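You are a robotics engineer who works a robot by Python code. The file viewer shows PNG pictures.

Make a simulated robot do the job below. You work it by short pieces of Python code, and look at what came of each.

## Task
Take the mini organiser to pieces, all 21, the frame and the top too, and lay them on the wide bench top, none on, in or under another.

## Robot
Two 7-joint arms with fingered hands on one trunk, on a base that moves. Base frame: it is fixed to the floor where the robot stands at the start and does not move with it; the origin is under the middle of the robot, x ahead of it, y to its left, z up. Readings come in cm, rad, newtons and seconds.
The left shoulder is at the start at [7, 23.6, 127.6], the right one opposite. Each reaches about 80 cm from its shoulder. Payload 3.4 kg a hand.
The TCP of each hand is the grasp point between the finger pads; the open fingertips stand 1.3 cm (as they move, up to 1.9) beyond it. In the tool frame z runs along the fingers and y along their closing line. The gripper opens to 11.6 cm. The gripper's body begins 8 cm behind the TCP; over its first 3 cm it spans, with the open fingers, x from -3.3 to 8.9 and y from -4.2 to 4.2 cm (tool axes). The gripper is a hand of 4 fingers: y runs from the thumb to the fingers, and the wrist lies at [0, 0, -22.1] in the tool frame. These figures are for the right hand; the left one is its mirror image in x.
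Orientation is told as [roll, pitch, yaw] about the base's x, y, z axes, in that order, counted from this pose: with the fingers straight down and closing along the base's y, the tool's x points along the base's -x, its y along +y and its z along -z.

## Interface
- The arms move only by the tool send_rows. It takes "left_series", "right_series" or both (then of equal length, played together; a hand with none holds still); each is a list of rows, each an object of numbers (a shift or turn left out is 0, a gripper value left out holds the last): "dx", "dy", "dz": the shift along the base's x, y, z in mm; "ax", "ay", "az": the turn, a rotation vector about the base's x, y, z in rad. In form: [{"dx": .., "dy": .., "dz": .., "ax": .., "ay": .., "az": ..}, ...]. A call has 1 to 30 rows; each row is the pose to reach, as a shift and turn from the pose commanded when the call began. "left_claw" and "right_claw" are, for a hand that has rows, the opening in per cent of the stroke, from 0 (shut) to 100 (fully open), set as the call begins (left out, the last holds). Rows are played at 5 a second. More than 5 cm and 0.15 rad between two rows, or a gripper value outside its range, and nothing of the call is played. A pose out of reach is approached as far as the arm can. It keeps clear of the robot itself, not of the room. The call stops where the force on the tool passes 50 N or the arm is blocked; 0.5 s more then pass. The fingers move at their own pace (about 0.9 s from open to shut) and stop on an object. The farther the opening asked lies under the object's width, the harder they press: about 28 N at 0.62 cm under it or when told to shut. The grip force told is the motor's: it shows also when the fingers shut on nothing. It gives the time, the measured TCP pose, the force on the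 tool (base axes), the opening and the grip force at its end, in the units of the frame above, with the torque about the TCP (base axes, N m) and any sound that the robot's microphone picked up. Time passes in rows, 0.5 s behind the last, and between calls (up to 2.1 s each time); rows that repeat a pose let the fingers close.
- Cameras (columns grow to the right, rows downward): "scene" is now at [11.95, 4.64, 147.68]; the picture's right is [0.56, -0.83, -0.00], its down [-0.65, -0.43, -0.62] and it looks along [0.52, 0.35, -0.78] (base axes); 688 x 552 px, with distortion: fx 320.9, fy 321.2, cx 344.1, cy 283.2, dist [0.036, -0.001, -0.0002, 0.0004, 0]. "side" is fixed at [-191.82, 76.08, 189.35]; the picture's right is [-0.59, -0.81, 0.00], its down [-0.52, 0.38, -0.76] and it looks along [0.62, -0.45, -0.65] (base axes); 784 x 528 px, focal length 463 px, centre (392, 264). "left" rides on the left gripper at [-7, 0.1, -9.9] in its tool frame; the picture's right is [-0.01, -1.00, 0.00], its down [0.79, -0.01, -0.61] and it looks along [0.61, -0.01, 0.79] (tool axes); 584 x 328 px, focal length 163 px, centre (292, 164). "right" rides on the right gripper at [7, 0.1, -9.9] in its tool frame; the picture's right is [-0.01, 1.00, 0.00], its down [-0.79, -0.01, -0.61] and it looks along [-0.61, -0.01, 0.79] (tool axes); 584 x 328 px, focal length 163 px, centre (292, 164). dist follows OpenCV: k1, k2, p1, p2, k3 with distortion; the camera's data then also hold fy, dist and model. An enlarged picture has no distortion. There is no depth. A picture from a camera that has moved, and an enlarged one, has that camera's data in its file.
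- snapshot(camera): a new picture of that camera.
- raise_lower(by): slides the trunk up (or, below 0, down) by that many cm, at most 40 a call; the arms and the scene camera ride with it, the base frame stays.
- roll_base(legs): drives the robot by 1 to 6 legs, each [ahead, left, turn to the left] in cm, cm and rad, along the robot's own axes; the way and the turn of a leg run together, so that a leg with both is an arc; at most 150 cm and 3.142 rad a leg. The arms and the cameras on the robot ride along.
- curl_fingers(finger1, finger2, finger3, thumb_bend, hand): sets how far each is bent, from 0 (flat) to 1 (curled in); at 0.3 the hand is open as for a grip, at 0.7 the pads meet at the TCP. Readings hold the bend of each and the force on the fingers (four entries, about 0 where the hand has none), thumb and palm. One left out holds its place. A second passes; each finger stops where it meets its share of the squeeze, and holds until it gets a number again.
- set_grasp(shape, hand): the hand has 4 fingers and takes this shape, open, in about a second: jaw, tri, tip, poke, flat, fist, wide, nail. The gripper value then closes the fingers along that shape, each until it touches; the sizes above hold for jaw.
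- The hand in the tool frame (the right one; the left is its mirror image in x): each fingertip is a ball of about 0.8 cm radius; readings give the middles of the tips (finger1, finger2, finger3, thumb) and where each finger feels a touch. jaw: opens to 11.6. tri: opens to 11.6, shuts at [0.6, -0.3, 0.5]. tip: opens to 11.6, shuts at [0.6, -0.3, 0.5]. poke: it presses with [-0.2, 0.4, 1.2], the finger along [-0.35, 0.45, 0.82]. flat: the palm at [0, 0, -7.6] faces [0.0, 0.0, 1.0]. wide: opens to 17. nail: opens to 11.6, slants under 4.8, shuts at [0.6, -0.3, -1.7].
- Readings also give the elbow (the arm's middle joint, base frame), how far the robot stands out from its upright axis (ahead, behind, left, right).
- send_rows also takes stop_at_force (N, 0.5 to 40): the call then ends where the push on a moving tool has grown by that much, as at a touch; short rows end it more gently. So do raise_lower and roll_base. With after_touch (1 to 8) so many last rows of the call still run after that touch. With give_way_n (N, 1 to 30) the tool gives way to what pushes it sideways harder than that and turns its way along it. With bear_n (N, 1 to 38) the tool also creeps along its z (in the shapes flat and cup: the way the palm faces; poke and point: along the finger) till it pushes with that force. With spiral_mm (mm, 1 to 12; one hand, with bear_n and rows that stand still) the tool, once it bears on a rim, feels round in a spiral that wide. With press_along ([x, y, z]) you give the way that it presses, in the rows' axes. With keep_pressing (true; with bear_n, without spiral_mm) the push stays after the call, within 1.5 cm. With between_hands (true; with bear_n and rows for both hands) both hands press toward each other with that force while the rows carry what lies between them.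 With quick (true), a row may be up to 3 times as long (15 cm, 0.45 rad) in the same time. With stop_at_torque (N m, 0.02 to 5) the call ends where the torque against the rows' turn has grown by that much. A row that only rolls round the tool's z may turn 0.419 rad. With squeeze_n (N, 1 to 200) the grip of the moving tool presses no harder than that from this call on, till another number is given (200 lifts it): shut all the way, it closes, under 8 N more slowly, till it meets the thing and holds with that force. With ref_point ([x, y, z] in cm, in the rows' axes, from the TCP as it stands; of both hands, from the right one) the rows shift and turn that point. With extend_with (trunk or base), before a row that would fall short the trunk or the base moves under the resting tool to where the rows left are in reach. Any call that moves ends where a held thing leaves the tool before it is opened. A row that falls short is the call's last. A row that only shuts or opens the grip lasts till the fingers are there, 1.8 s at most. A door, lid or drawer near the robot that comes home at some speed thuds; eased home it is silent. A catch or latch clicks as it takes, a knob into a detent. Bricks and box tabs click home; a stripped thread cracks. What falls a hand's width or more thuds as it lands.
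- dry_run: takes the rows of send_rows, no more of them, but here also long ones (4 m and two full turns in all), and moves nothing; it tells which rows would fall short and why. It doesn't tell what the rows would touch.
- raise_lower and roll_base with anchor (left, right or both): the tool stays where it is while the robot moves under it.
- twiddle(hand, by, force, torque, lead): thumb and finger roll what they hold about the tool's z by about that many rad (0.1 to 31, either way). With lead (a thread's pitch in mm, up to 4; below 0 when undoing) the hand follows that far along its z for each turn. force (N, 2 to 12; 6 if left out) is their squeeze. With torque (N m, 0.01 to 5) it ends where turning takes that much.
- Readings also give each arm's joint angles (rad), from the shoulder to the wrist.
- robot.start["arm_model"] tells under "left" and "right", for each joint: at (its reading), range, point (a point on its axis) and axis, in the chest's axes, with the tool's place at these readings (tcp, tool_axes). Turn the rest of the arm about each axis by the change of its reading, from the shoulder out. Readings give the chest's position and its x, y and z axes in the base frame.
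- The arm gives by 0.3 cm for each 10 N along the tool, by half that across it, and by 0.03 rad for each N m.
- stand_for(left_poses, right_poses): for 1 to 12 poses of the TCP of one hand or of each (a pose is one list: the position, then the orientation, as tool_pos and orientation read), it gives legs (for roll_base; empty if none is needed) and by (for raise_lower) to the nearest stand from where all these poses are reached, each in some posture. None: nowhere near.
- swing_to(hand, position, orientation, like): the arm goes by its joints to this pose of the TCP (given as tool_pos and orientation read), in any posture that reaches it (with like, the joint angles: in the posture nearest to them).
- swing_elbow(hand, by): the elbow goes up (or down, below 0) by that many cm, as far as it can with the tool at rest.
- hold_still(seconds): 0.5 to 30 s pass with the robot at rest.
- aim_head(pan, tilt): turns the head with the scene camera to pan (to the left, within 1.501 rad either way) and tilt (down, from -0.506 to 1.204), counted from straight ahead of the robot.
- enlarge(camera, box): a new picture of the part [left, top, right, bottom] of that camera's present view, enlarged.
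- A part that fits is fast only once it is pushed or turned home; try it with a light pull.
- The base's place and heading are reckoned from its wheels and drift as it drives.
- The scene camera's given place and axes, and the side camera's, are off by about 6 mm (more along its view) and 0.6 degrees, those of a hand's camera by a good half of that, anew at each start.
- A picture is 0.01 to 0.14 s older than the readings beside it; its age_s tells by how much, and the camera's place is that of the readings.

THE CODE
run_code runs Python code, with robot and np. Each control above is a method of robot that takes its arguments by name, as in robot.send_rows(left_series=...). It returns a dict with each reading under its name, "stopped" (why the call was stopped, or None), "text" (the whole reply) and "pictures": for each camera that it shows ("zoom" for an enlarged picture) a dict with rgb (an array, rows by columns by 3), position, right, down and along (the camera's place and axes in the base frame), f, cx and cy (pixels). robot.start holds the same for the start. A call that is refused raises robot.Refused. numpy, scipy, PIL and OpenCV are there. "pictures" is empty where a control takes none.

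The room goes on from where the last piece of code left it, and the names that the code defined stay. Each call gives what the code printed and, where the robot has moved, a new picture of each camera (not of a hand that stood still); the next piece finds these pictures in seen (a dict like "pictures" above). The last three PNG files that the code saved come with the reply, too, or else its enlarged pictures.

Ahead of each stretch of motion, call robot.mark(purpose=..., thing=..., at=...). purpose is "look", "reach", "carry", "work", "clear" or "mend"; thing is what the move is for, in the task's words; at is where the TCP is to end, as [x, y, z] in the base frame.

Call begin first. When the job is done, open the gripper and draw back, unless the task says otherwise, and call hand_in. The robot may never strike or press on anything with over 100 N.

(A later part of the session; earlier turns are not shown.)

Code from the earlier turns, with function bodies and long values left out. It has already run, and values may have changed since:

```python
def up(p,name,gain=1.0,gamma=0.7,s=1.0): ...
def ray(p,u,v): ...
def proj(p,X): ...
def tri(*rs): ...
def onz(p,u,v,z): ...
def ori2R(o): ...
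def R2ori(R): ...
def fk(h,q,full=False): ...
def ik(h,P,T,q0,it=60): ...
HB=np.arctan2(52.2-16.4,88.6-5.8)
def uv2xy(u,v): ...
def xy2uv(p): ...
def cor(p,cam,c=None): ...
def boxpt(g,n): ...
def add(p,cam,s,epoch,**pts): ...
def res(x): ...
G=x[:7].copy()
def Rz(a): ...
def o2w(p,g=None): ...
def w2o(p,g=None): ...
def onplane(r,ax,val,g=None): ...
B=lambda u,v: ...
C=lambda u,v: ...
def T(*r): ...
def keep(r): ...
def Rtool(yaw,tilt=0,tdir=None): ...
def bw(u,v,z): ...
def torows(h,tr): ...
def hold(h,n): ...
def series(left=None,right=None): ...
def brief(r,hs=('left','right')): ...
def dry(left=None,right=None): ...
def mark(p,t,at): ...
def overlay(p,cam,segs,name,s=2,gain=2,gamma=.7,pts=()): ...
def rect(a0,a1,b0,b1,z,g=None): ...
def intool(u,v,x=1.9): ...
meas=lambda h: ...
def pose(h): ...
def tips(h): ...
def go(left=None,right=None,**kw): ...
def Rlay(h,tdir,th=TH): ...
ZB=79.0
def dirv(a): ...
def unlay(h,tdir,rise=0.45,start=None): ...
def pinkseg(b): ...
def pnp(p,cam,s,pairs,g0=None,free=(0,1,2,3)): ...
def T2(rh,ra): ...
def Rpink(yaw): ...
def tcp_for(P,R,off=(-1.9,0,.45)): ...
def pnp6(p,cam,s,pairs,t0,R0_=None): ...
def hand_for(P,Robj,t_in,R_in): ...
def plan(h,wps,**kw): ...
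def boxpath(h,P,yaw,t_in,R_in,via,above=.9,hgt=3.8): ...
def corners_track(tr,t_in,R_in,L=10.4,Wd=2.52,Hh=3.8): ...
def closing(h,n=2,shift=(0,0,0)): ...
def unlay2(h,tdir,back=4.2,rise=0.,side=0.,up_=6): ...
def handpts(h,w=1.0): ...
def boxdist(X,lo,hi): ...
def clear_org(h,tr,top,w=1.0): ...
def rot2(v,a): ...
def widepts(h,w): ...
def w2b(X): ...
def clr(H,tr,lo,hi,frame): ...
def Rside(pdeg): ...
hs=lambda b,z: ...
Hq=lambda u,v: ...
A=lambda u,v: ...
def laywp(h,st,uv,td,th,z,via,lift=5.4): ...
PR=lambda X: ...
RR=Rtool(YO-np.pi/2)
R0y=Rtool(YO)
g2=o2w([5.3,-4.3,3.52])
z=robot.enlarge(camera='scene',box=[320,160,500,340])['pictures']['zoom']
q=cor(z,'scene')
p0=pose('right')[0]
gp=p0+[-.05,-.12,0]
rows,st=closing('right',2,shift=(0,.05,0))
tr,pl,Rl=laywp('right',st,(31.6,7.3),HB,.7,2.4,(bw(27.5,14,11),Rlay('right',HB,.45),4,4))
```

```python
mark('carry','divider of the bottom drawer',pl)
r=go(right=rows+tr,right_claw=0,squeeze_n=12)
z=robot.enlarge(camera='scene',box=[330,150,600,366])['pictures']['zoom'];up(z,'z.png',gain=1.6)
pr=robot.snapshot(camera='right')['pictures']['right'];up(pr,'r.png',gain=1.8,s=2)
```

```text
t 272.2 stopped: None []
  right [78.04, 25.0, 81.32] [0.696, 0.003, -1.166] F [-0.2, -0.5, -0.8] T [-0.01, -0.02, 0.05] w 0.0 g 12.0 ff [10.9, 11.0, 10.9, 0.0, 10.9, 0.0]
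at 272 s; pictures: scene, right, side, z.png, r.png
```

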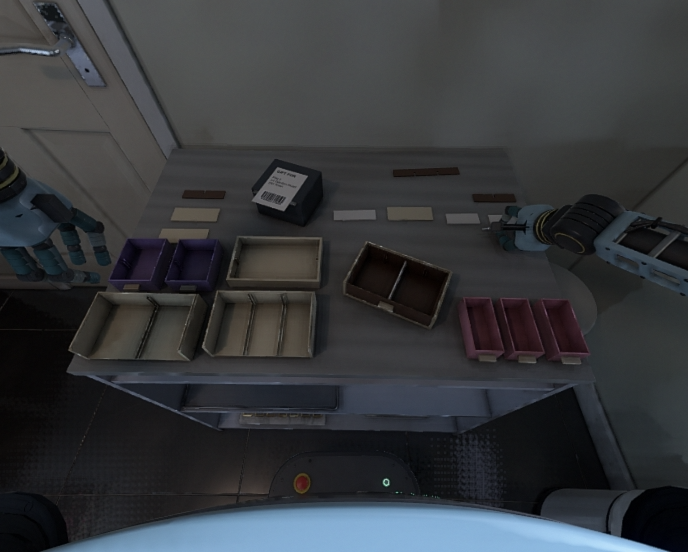

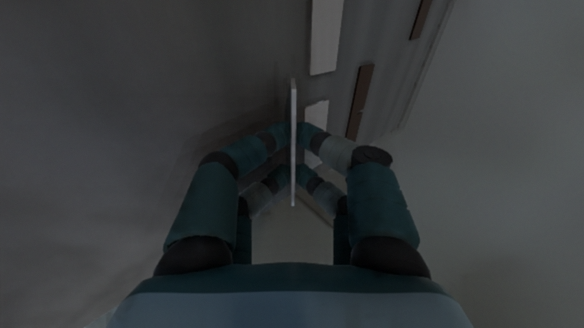

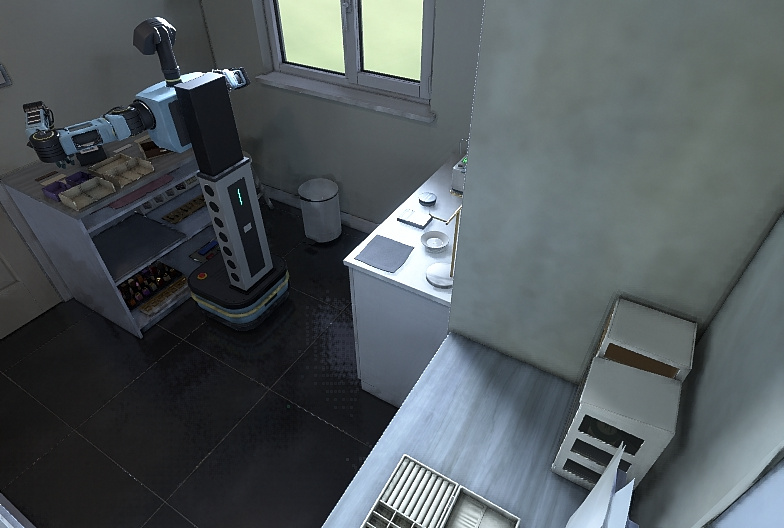

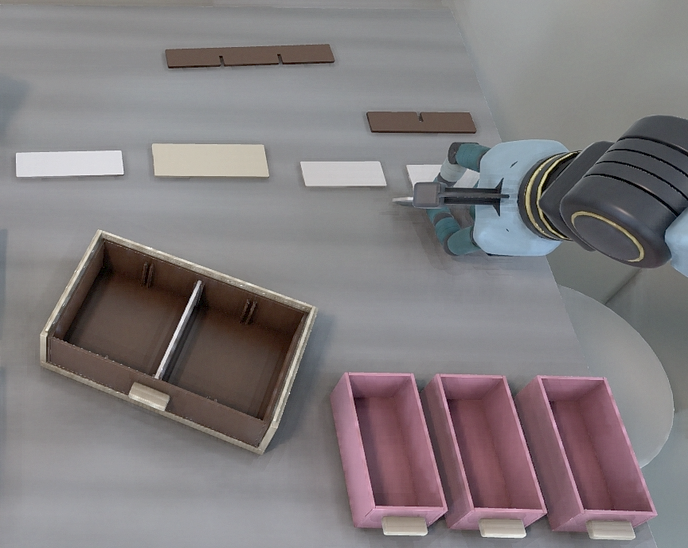

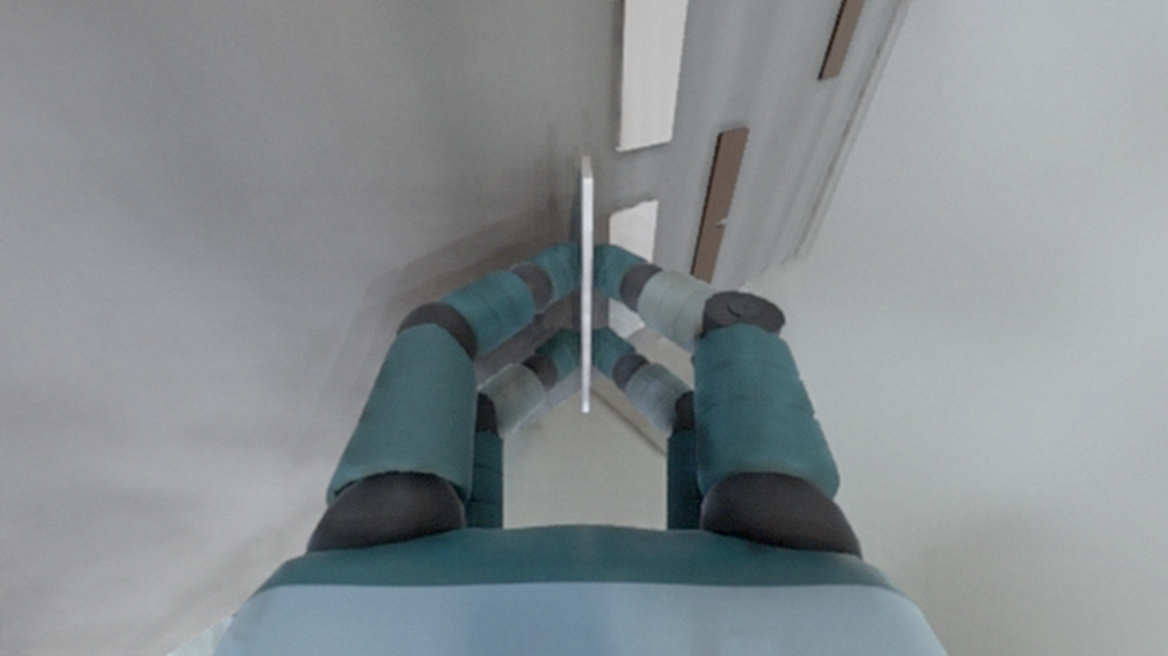

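```python
tr=unlay2('right',HB,back=3.8,rise=0,up_=7,side=1.0)
g3=o2w([5.27,-0.17,3.52])
def to3(start=None):
    p=(start or pose('right'))[0]
    return plan('right',[(bw(23,17,12),Rlay('right',HB+.4,.35),3,4),(g3+[0,0,6],R0y,2.5,4),(g3+[0,0,3.1],R0y,0,1.8)],start=start)
# one flowing path: draw back, rise and swing over to the centre divider
p,R=pose('right');d=dirv(HB)
trA=plan('right',[(p-d*3.8,None,1.0,1.1),(p+[0,0,7]-d*5.2+dirv(HB+np.pi/2)*1.5,None,0,3)])
tr2=plan('right',[(g3+[0,0,7.0],R0y,3.0,4),(g3+[0,0,3.1],R0y,0,1.8)],start=trA[-1])
print(len(trA),len(tr2),clear_org('right',trA+tr2,4.85,1.4))
print(robot.dry_run(**series(None,trA+tr2))['text'][:60])
mark('clear','divider of the bottom drawer',trA[-1][0])
r=go(right=trA,right_claw=7)
mark('reach','centre divider of the bottom drawer',g3)
r=go(right=plan('right',[(g3+[0,0,7.0],R0y,3.0,4),(g3+[0,0,3.1],R0y,0,1.8)]),right_claw=8)
pr=robot.snapshot(camera='right')['pictures']['right']
segs=[(o2w([0.6,0,3.95]),o2w([10,0,3.95]))]+rect(0,11,-9,9,4.85)
overlay(pr,'right',segs,'r.png',s=2.5,pts=list(tips('right')))
print(w2o(tips('right')))
z=robot.enlarge(camera='scene',box=[330,150,600,366])['pictures']['zoom'];up(z,'z.png',gain=1.6)
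```

```text
8 15 [8.8, 8.3, 7.9, 7.7, 8.4, 9.9, 11.1, 11.3, 10.9, 10.1, 8.9, 7.2, 5.3, 3.9, 3.3, 3.4, 3.6, 3.8, 4.1, 4.2, 3.0, 1.3, 0.5]
every row is in reach
right fingertips at the last pose, as 
t 274.3 stopped: None []
  right [72.76, 24.23, 88.45] [0.696, 0.003, -1.166] F [0.7, -0.2, -0.7] T [-0.03, -0.05, 0.02] w 1.25 g 0.1 ff [0.0, 0.1, 0.1, 0.2, 0.0, 0.1]
t 277.8 stopped: None []
  right [55.09, 42.54, 85.76] [-0.002, 0.002, -0.004] F [-0.2, -0.2, -0.1] T [0.03, -0.01, 0.01] w 1.38 g 0.1 ff [0.1, 0.1, 0.0, 0.0, 0.0, 0.1]
[[ 3.5   1.34  6.36]
 [ 7.25  1.23  6.17]
 [ 7.27 -1.67  6.3 ]
 [ 3.49 -1.65  6.36]]
at 278 s; pictures: scene, right, side, r.png, z.png
```

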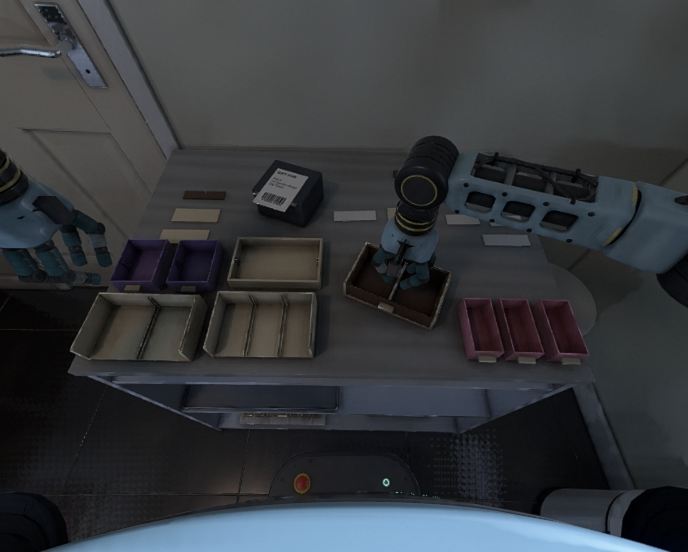

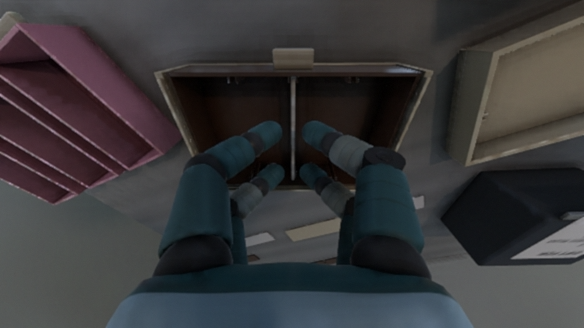

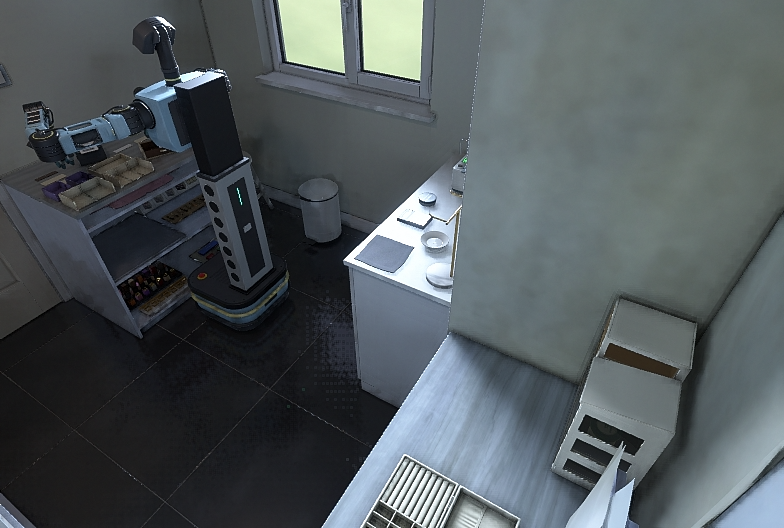

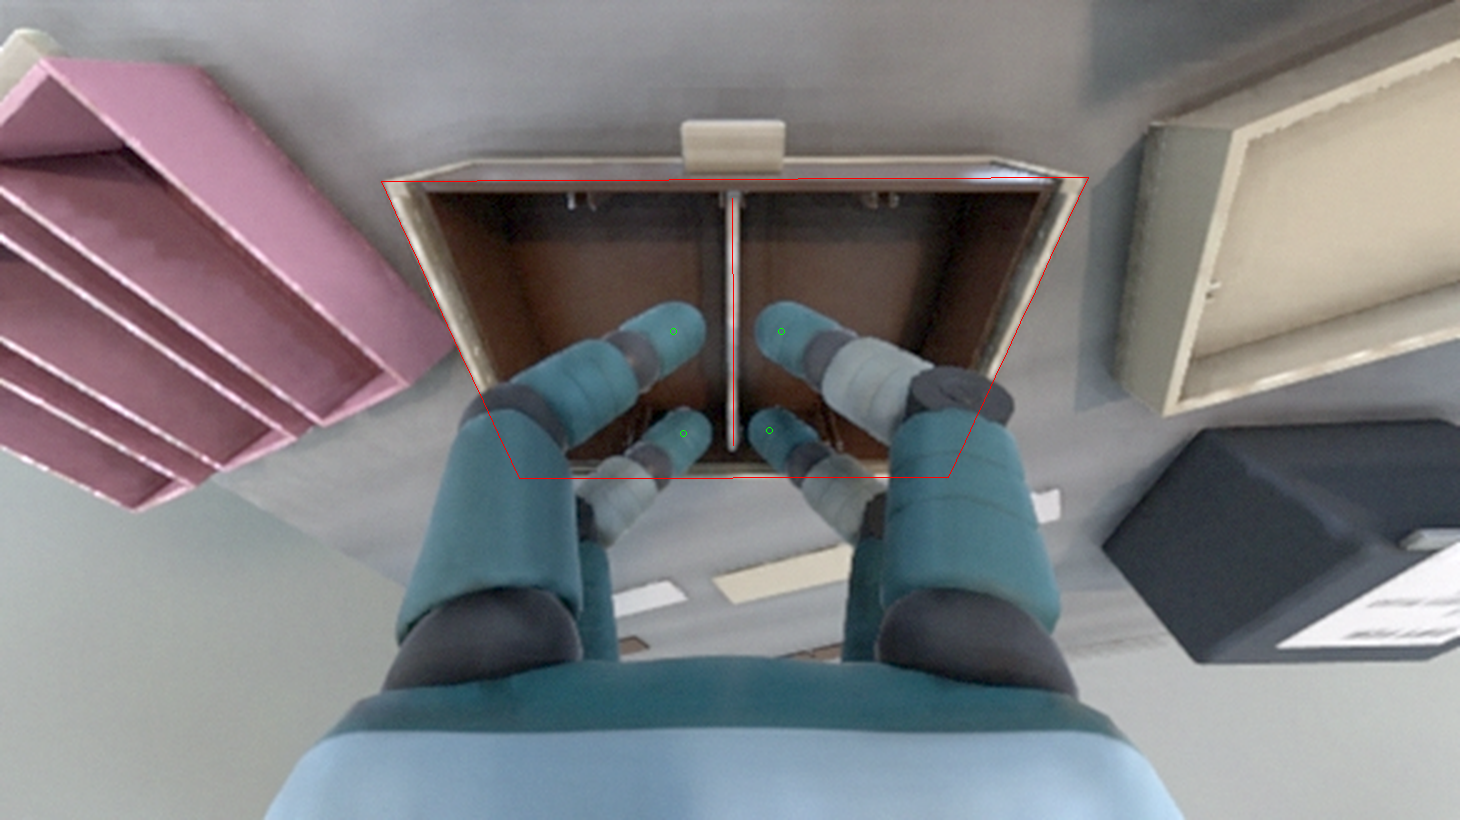

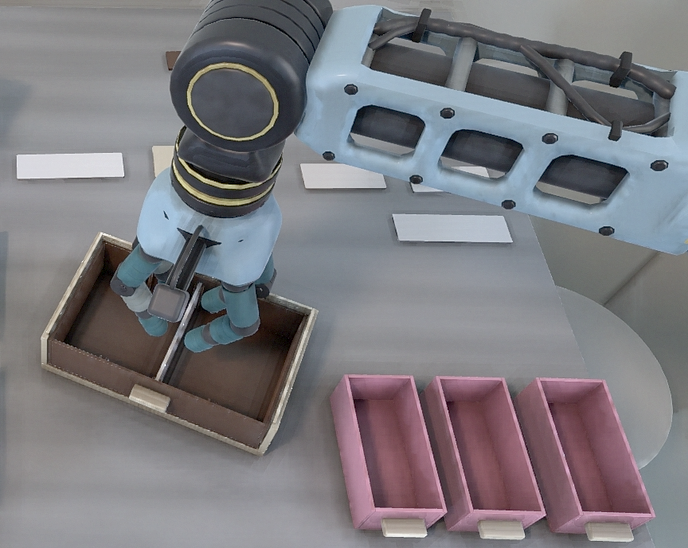

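```python
q=cor(z,'scene')
for uv in [(392,214),(505,216),(512,242),(398,241)]: print(uv,w2b(onz(q,*uv,ZB+.2)).round(1))
p0=pose('right')[0]
gp=p0+[-.08,.03,0];gp[2]=g3[2]
st=(gp,R0y)
tr,pl,Rl=laywp('right',st,(31.7,20.0),HB,.68,2.42,(bw(28,23,10.5),Rlay('right',HB,.5),4,4))
print(len(tr),clear_org('right',tr,4.85,.3))
d=robot.dry_run(**series(None,[st]+tr))['text'];print(d[:100])
assert 'every row is in reach' in d
mark('reach','centre divider of the bottom drawer',gp)
r=go(right=plan('right',[(gp,R0y,0,1.2)]),stop_at_force=4)
print(w2o(tips('right')))
if r['stopped'] is None and max(r['right_finger forces'])<1:
    rows,st=closing('right',2)
    tr,pl,Rl=laywp('right',st,(31.7,20.0),HB,.68,2.42,(bw(28,23,10.5),Rlay('right',HB,.5),4,4))
    mark('carry','centre divider of the bottom drawer',pl)
    r=go(right=rows+tr,right_claw=0,squeeze_n=12)
z=robot.enlarge(camera='scene',box=[330,150,600,366])['pictures']['zoom'];up(z,'z.png',gain=1.6)
pr=robot.snapshot(camera='right')['pictures']['right'];up(pr,'r.png',gain=1.8,s=2)
```

```text
(392, 214) [[32.3 12.3  0.2]]
(505, 216) [[32.3  2.3  0.2]]
(512, 242) [[29.3  2.5  0.2]]
(398, 241) [[29.2 12.4  0.2]]
20 [-0.8, -0.3, 1.0, 2.4, 2.8, 2.9, 3.0, 3.0, 3.1, 3.2, 3.5, 4.1, 5.0, 5.6, 5.1, 5.1, 5.4, 5.0, 4.4, 4.0]
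every row is in reach
right fingertips at the last pose, as now bent (base frame): [[73.9, 39.1, 82.
t 279.6 stopped: None []
  right [54.93, 42.5, 82.57] [-0.002, 0.002, -0.004] F [0.2, -0.1, 0.3] T [-0.01, 0.02, -0.04] w 1.38 g 0.1 ff [0.1, 0.0, 0.0, 0.1, 0.0, 0.1]
[[ 3.34  1.3   3.17]
 [ 7.09  1.19  2.98]
 [ 7.11 -1.71  3.11]
 [ 3.33 -1.69  3.17]]
t 284.9 stopped: None []
  right [73.43, 36.85, 81.5] [0.679, 0.002, -1.165] F [0.5, 0.3, 0.1] T [-0.02, 0.01, 0.0] w 0.0 g 12.5 ff [9.7, 11.0, 10.9, 0.0, 9.8, 0.1]
at 285 s; pictures: scene, right, side, z.png, r.png
```

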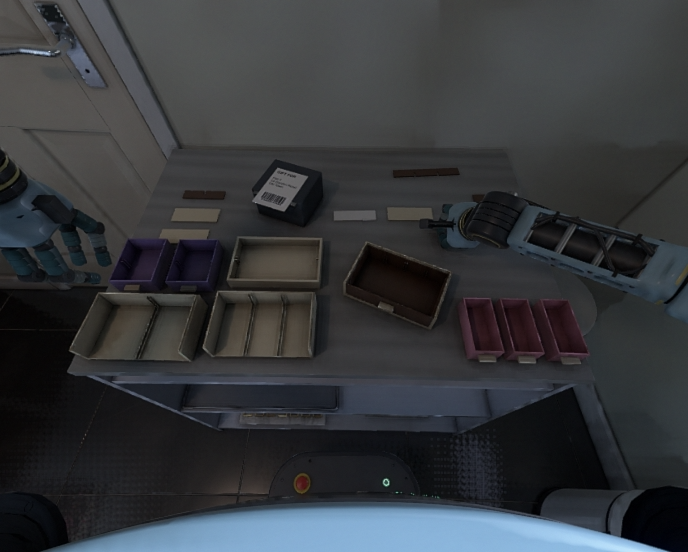

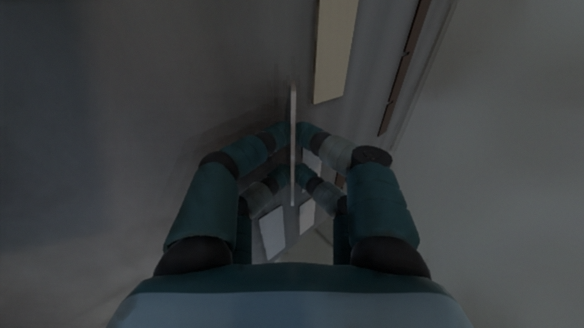

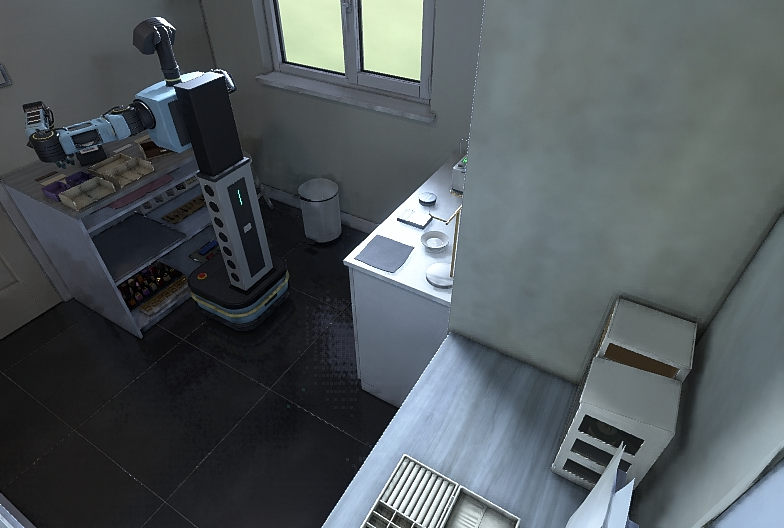

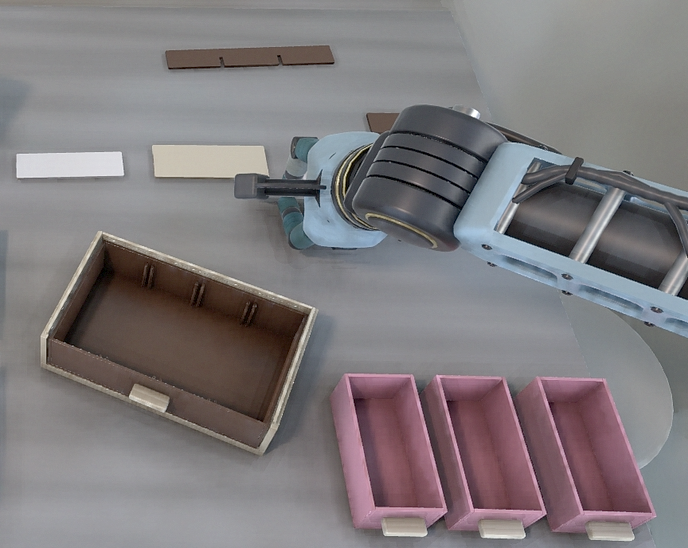

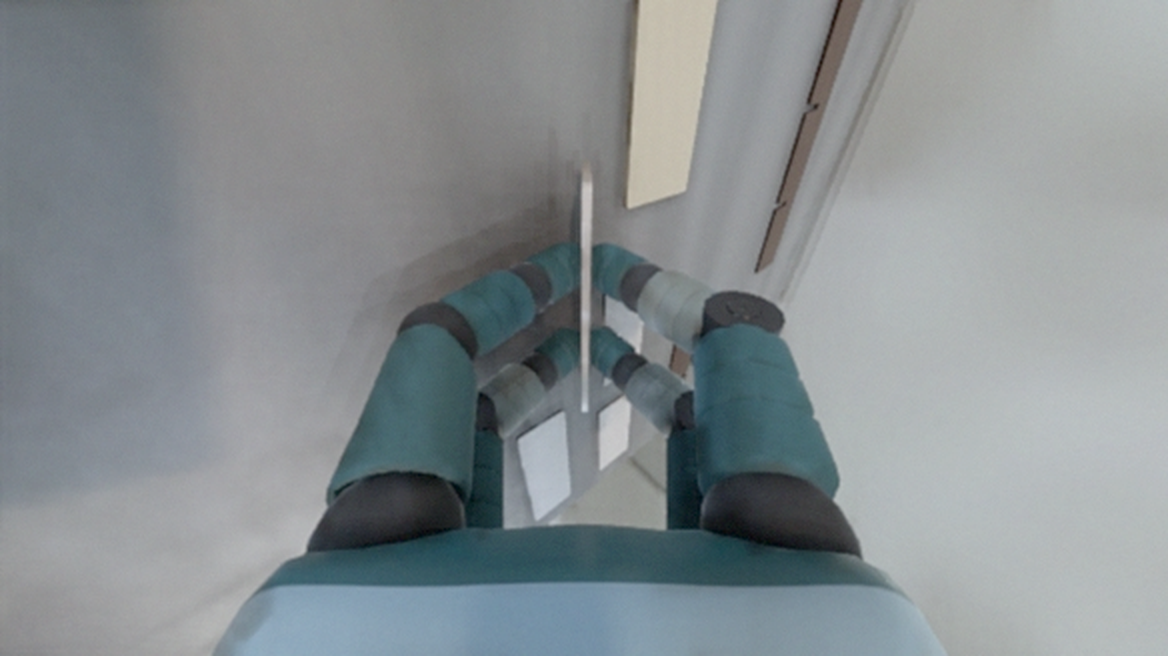

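```python
p,R=pose('right');d=dirv(HB)
trA=plan('right',[(p-d*3.6,None,1.0,1.1),(p+[0,0,7.5]-d*4.8,None,0,3)])
g4=o2w([0.35,-4.8,3.9])
tr2=plan('right',[(g4+[0,0,6.3],RR,3.0,4),(g4+[0,0,3.0],RR,0,1.8)],start=trA[-1])
print(len(trA),len(tr2),clear_org('right',trA+tr2,4.85,1.4))
dd=robot.dry_run(**series(None,trA+tr2))['text'];print(dd[:60])
assert 'every row is in reach' in dd and min(clear_org('right',trA+tr2,4.85,1.4))>.5
mark('clear','centre divider of the bottom drawer',trA[-1][0])
r=go(right=trA,right_claw=7)
mark('reach','bottom drawer',g4)
r=go(right=plan('right',[(g4+[0,0,6.3],RR,3.0,4),(g4+[0,0,3.0],RR,0,1.8)]),right_claw=9)
pr=robot.snapshot(camera='right')['pictures']['right']
segs=[(o2w([0.2,-8.5,4.45]),o2w([.2,8.5,4.45])),(o2w([0.2,-4.22,4.45]),o2w([.8,-4.22,4.45]))]+rect(0,11,-9,9,4.85)[1:3]
overlay(pr,'right',segs,'r.png',s=2.5,pts=list(tips('right')))
print(w2o(tips('right')))
z=robot.enlarge(camera='scene',box=[330,190,520,342])['pictures']['zoom'];up(z,'z.png',gain=1.6)
```

```text
8 10 [3.5, 2.6, 1.9, 1.7, 2.1, 2.6, 3.8, 4.4, 4.2, 4.2, 3.6, 3.3, 3.5, 3.7, 3.9, 3.3, 1.6, 0.8]
every row is in reach
right fingertips at the last pose, as 
t 287.0 stopped: None []
  right [68.81, 34.75, 88.69] [0.679, 0.002, -1.165] F [-0.2, 1.1, 1.0] T [0.01, 0.01, 0.02] w 1.3 g 0.1 ff [0.0, 0.0, 0.0, 0.1, 0.0, 0.1]
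t 289.4 stopped: None []
  right [50.1, 38.0, 85.89] [-0.002, -0.004, -1.579] F [0.5, 0.4, 0.5] T [0.0, 0.01, 0.02] w 1.49 g 0.2 ff [0.0, 0.0, 0.0, 0.0, 0.0, 0.1]
[[ 2.05 -2.91  6.43]
 [ 2.05 -6.62  6.34]
 [-1.18 -6.65  6.37]
 [-1.03 -2.86  6.43]]
at 289 s; pictures: scene, right, side, r.png, z.png
```

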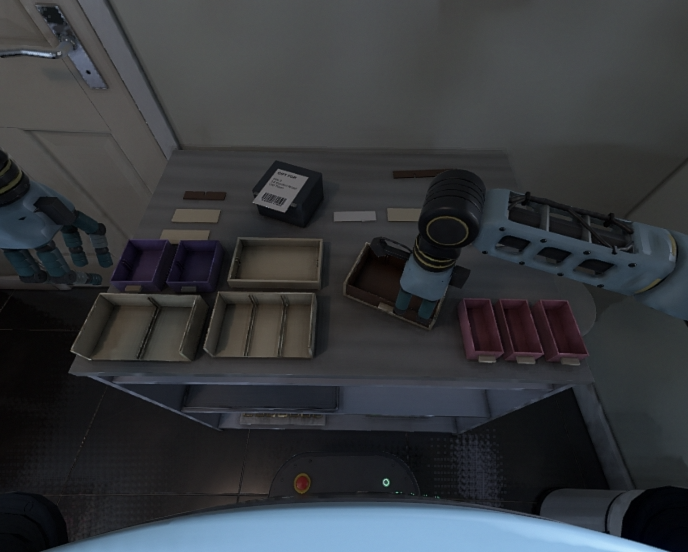

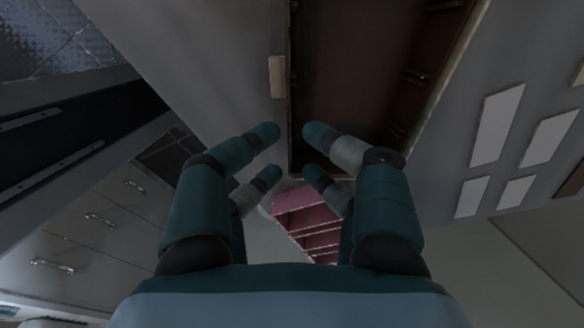

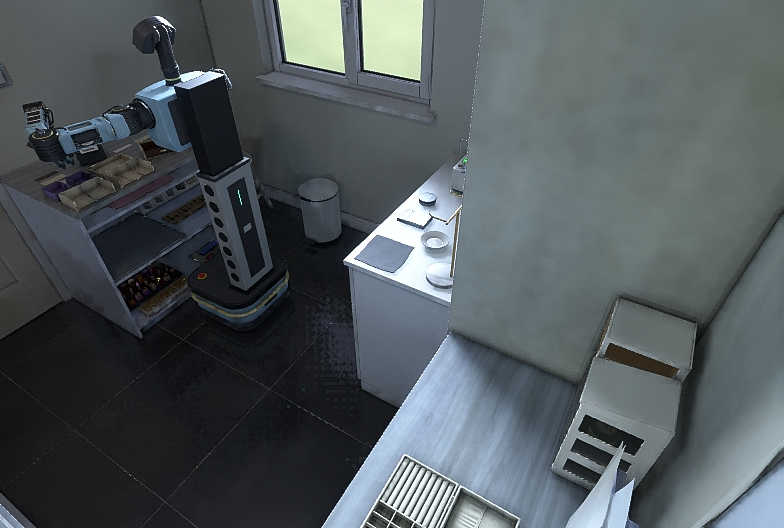

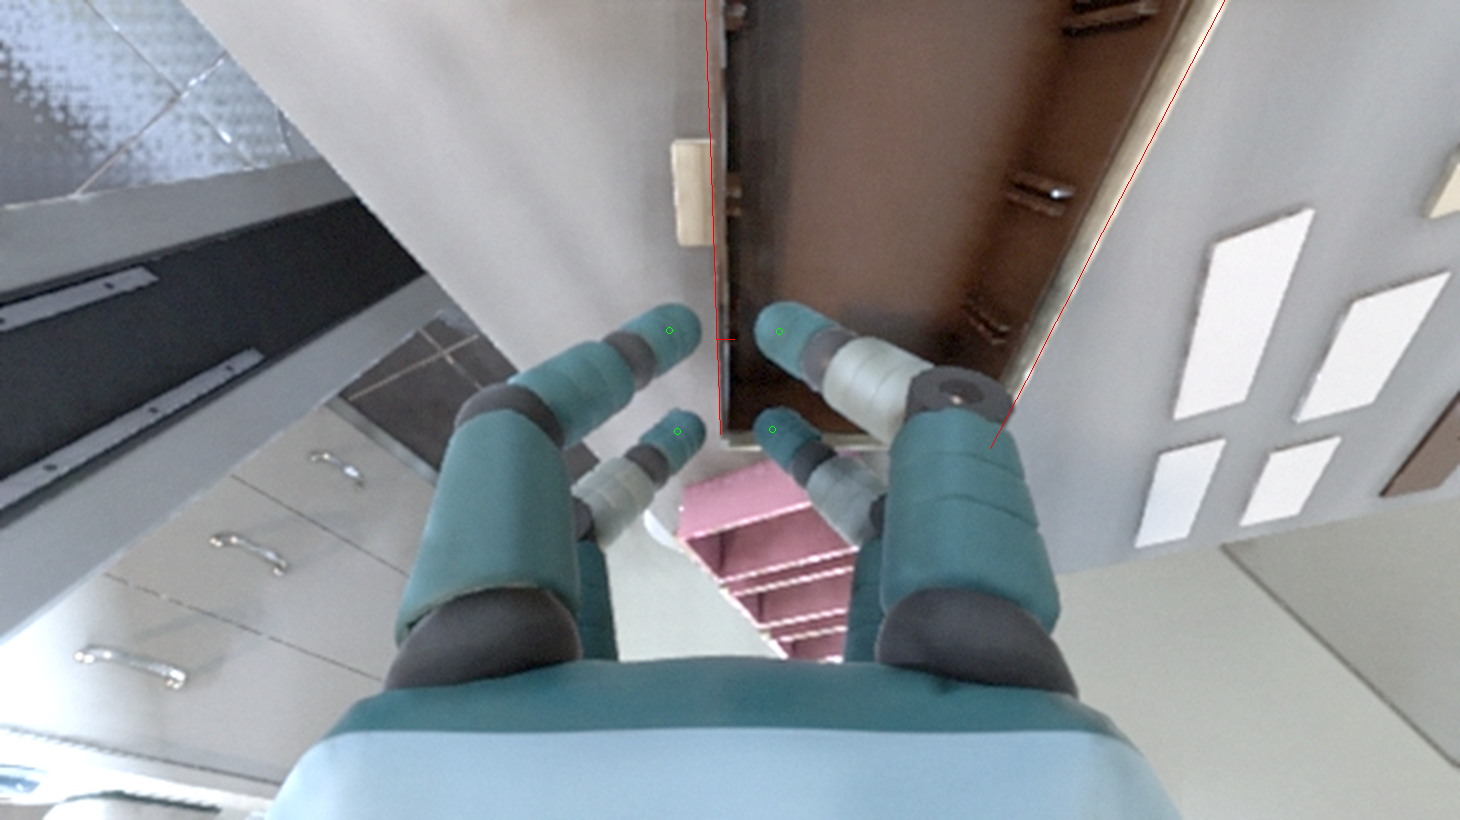

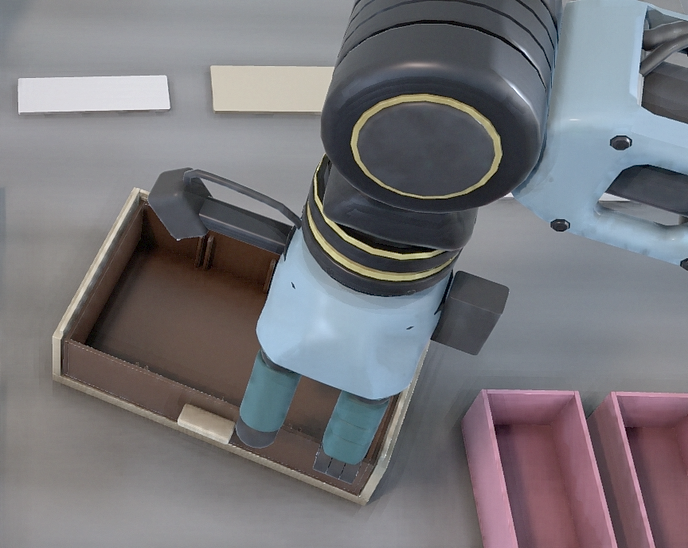

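```python
q=cor(pr,'right')
for uv,zz in [((717,20),4.45),((721,200),4.45),((724,340),4.45),((726,425),4.45),((673,141),3.0),((680,245),3.0),((735,186),3.95),((735,207),3.95),((735,10),3.95),((790,433),4.45),((790,446),4.85)]:
    print(uv,w2o(onz(q,uv[0]/2.5,uv[1]/2.5,G[2]+zz)).round(2))
# where the tips appear (visual centres) at their known heights
for uv,zz in [((672,331),6.4),((785,331),6.4),((681,433),6.4),((778,432),6.4)]:
    print('tip',uv,w2o(onz(q,uv[0]/2.5,uv[1]/2.5,G[2]+zz)).round(2))
print(w2o(meas('right')[0]),w2o(pose('right')[0]))
pl=bw(17.5,6.4,3.3);Rp=Rtool(HB-np.pi/2)
st=(g4,RR)
tr=plan('right',[(g4+[0,0,6.6],None,1.5,1.5),(bw(17,9,10.3),Rp,3,3),(pl+[0,0,1.3],Rp,0,2)],start=st)
print(len(tr),robot.dry_run(**series(None,[st]+tr))['text'][:60])
for p,R in tr: print(w2b(p).round(1))
```

```text
(717, 20) [0.45 3.64 4.45]
(721, 200) [0.44 0.05 4.45]
(724, 340) [ 0.43 -4.24  4.45]
(726, 425) [ 0.43 -8.    4.45]
(673, 141) [-0.91  1.31  3.  ]
(680, 245) [-0.97 -1.53  3.  ]
(735, 186) [0.83 0.31 3.95]
(735, 207) [ 0.83 -0.23  3.95]
(735, 10) [0.85 3.85 3.95]
(790, 433) [ 2.99 -8.44  4.45]
(790, 446) [ 2.97 -8.78  4.85]
tip (672, 331) [-0.97 -2.89  6.4 ]
tip (785, 331) [ 2.2  -2.93  6.4 ]
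tip (681, 433) [-1.05 -6.69  6.4 ]
tip (778, 432) [ 2.23 -6.68  6.4 ]
[ 0.43 -4.74  6.84] [ 0.37 -4.78  6.88]
16 every row is in reach
right fingertips at the last pose, as 
[[10.8 30.4  5. ]]
[[10.8 30.4  6.4]]
[[10.8 30.4  7.9]]
[[10.8 30.3  9.4]]
[[11.  29.4 10.5]]
[[11.8 26.9 10.5]]
[[12.6 24.1 10.5]]
[[13.4 21.3 10.4]]
[[14.2 18.4 10.4]]
[[15.1 15.6 10.4]]
[[15.9 12.8 10.3]]
[[16.7 10.1 10. ]]
[[17.1  8.5  8.8]]
[[17.3  7.5  7.1]]
[[17.4  6.8  5.4]]
[[17.5  6.4  4.6]]
at 289 s; pictures: scene, side
```

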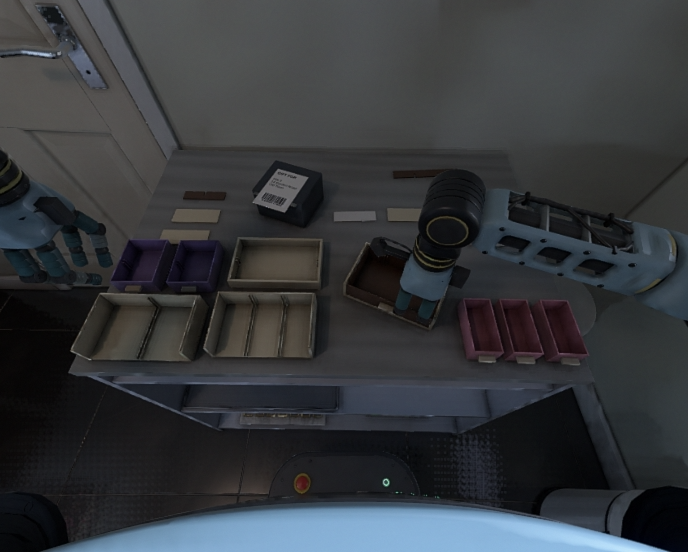

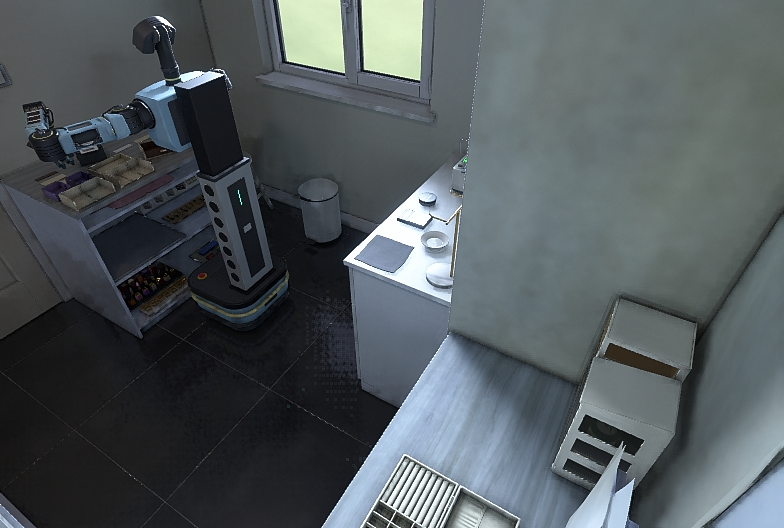

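```python
gp=o2w([0.2,-4.68,3.9])
mark('reach','bottom drawer',gp)
r=go(right=plan('right',[(gp,RR,0,1.2)]),stop_at_force=4)
print(w2o(tips('right')))
if r['stopped'] is None and max(r['right_finger forces'])<1:
    rows,st=closing('right',3)
    mark('carry','bottom drawer',bw(17.5,6.4,3.3))
    r=go(right=rows+plan('right',[(st[0]+[0,0,6.6],None,0,1.5)],start=st),right_claw=0,squeeze_n=22)
z=robot.enlarge(camera='scene',box=[320,190,520,350])['pictures']['zoom'];up(z,'z.png',gain=1.6)
pr=robot.snapshot(camera='right')['pictures']['right'];up(pr,'r.png',gain=1.8,s=2)
```

```text
t 291.1 stopped: None []
  right [49.88, 38.12, 82.9] [-0.002, -0.002, -1.577] F [0.6, 0.2, -0.2] T [0.0, 0.03, 0.02] w 1.49 g 0.1 ff [0.0, 0.1, 0.1, 0.0, 0.0, 0.0]
[[ 1.82 -2.79  3.44]
 [ 1.84 -6.5   3.35]
 [-1.39 -6.53  3.38]
 [-1.26 -2.74  3.44]]
t 294.0 stopped: None []
  right [49.84, 38.07, 89.56] [-0.002, -0.002, -1.579] F [-0.9, -0.5, -0.8] T [-0.03, 0.07, 0.01] w 0.0 g 21.5 ff [20.2, 20.9, 20.7, 0.0, 20.3, 0.0]
at 294 s; pictures: scene, right, side, z.png, r.png
```

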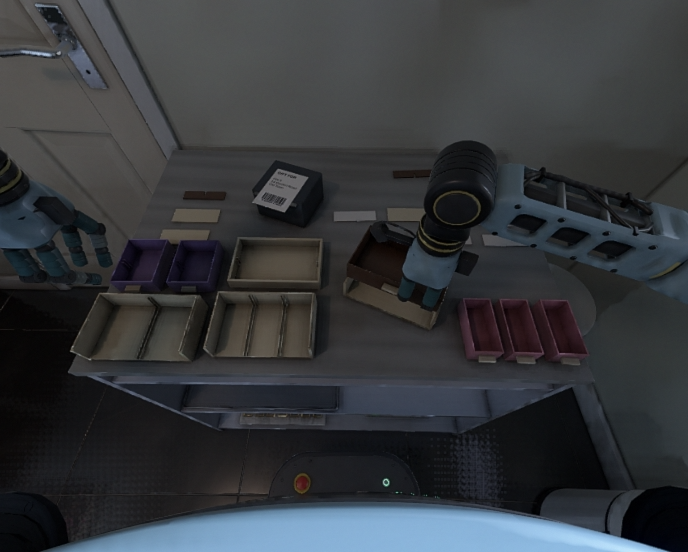

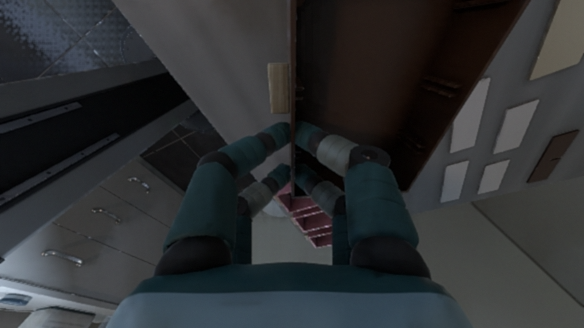

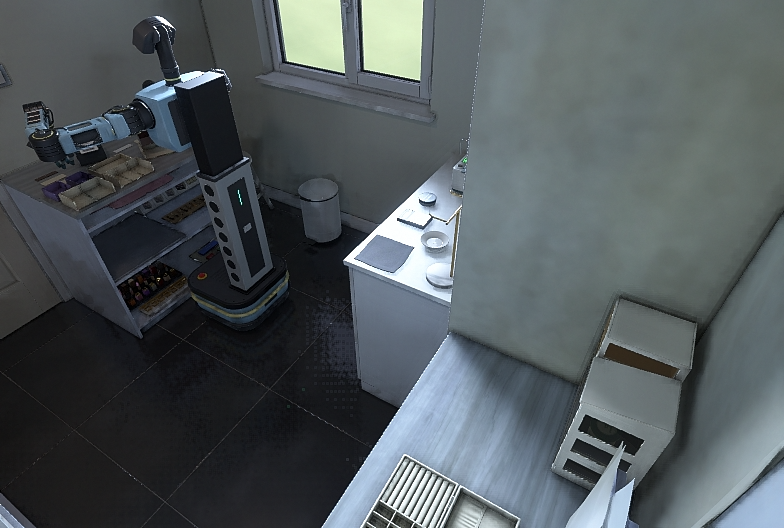

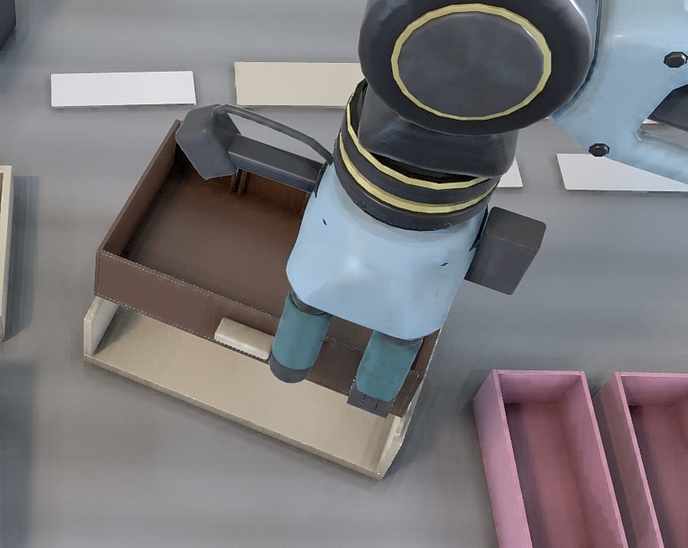

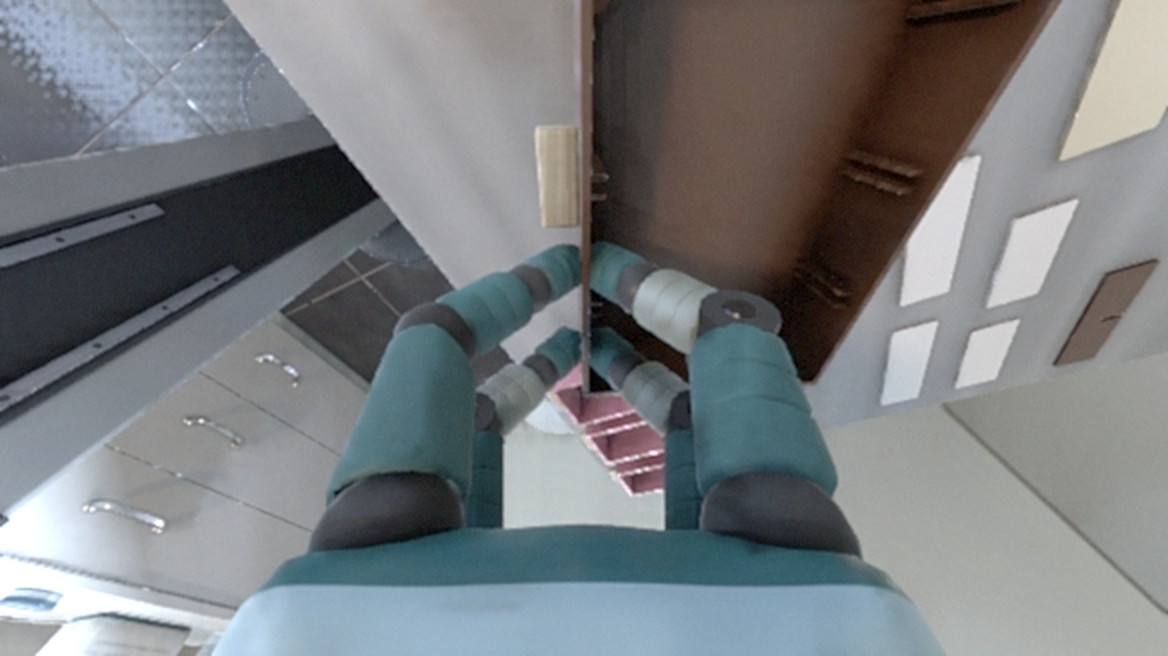

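```python
q=cor(pr,'right')
pm=w2o(meas('right')[0])
for uv in [(812,381),(1060,0),(935,185)]:
    o,d=ray(q,uv[0]/2,uv[1]/2);oo=w2o(o);dd=w2o(o+d)-oo
    X=oo+dd*(pm[0]+.2+10.25-oo[0])/dd[0];print(uv,(X-pm).round(2))
q2=cor(z,'scene')
for uv in [(97,251),(178,121)]:
    print(uv,w2o(onz(q2,*uv,G[2]+11.05)).round(2))
```

```text
(812, 381) [10.45 -4.1  -0.15]
(1060, 0) [10.45  8.12  0.2 ]
(935, 185) [10.45  4.32 -0.04]
(97, 251) [ 0.23  8.36 11.05]
(178, 121) [ 9.97  8.   11.05]
at 294 s; pictures: none, as the robot has not moved
```

```python
pl=bw(17.35,6.3,3.3)
tr=plan('right',[(bw(17.35,6.3,10.3),Rp,2.2,3),(pl+[0,0,1.0],Rp,0,1.8)])
for p,R in tr: print(w2b(p).round(1),end=' ')
r=go(right=tr)
r=go(right=plan('right',[(pl-[0,0,.25],Rp,0,.45)]),stop_at_force=3)
print(w2b(meas('right')[0]))
z=robot.enlarge(camera='scene',box=[400,190,620,366])['pictures']['zoom'];up(z,'z.png',gain=1.6)
pr=robot.snapshot(camera='right')['pictures']['right'];up(pr,'r.png',gain=1.8,s=2)
```

```text
[[10.9 29.6 10.5]] [[11.6 27.3 10.5]] [[12.4 24.4 10.5]] [[13.1 21.6 10.5]] [[13.9 18.7 10.4]] [[14.7 15.8 10.4]] [[15.5 12.9 10.4]] [[16.3 10.1 10.3]] [[17.   7.4 10.1]] [[17.3  6.4  8.7]] [[17.4  6.3  6.9]] [[17.4  6.3  5.2]] [[17.4  6.3  4.3]] t 297.6 stopped: None []
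  right [65.75, 18.39, 83.33] [0.003, -0.003, -1.164] F [-0.1, 0.0, -0.8] T [-0.06, 0.02, -0.01] w 0.0 g 22.1 ff [20.4, 20.8, 20.7, 0.1, 20.5, 0.0]
t 298.7 stopped: None []
  right [65.62, 18.54, 82.07] [0.005, -0.001, -1.164] F [-1.0, -0.5, 1.8] T [-0.03, -0.08, -0.01] w 0.0 g 21.6 ff [20.2, 21.0, 21.1, 0.0, 20.7, 0.0]
[[17.37  6.37  3.07]]
at 299 s; pictures: scene, right, side, z.png, r.png
```

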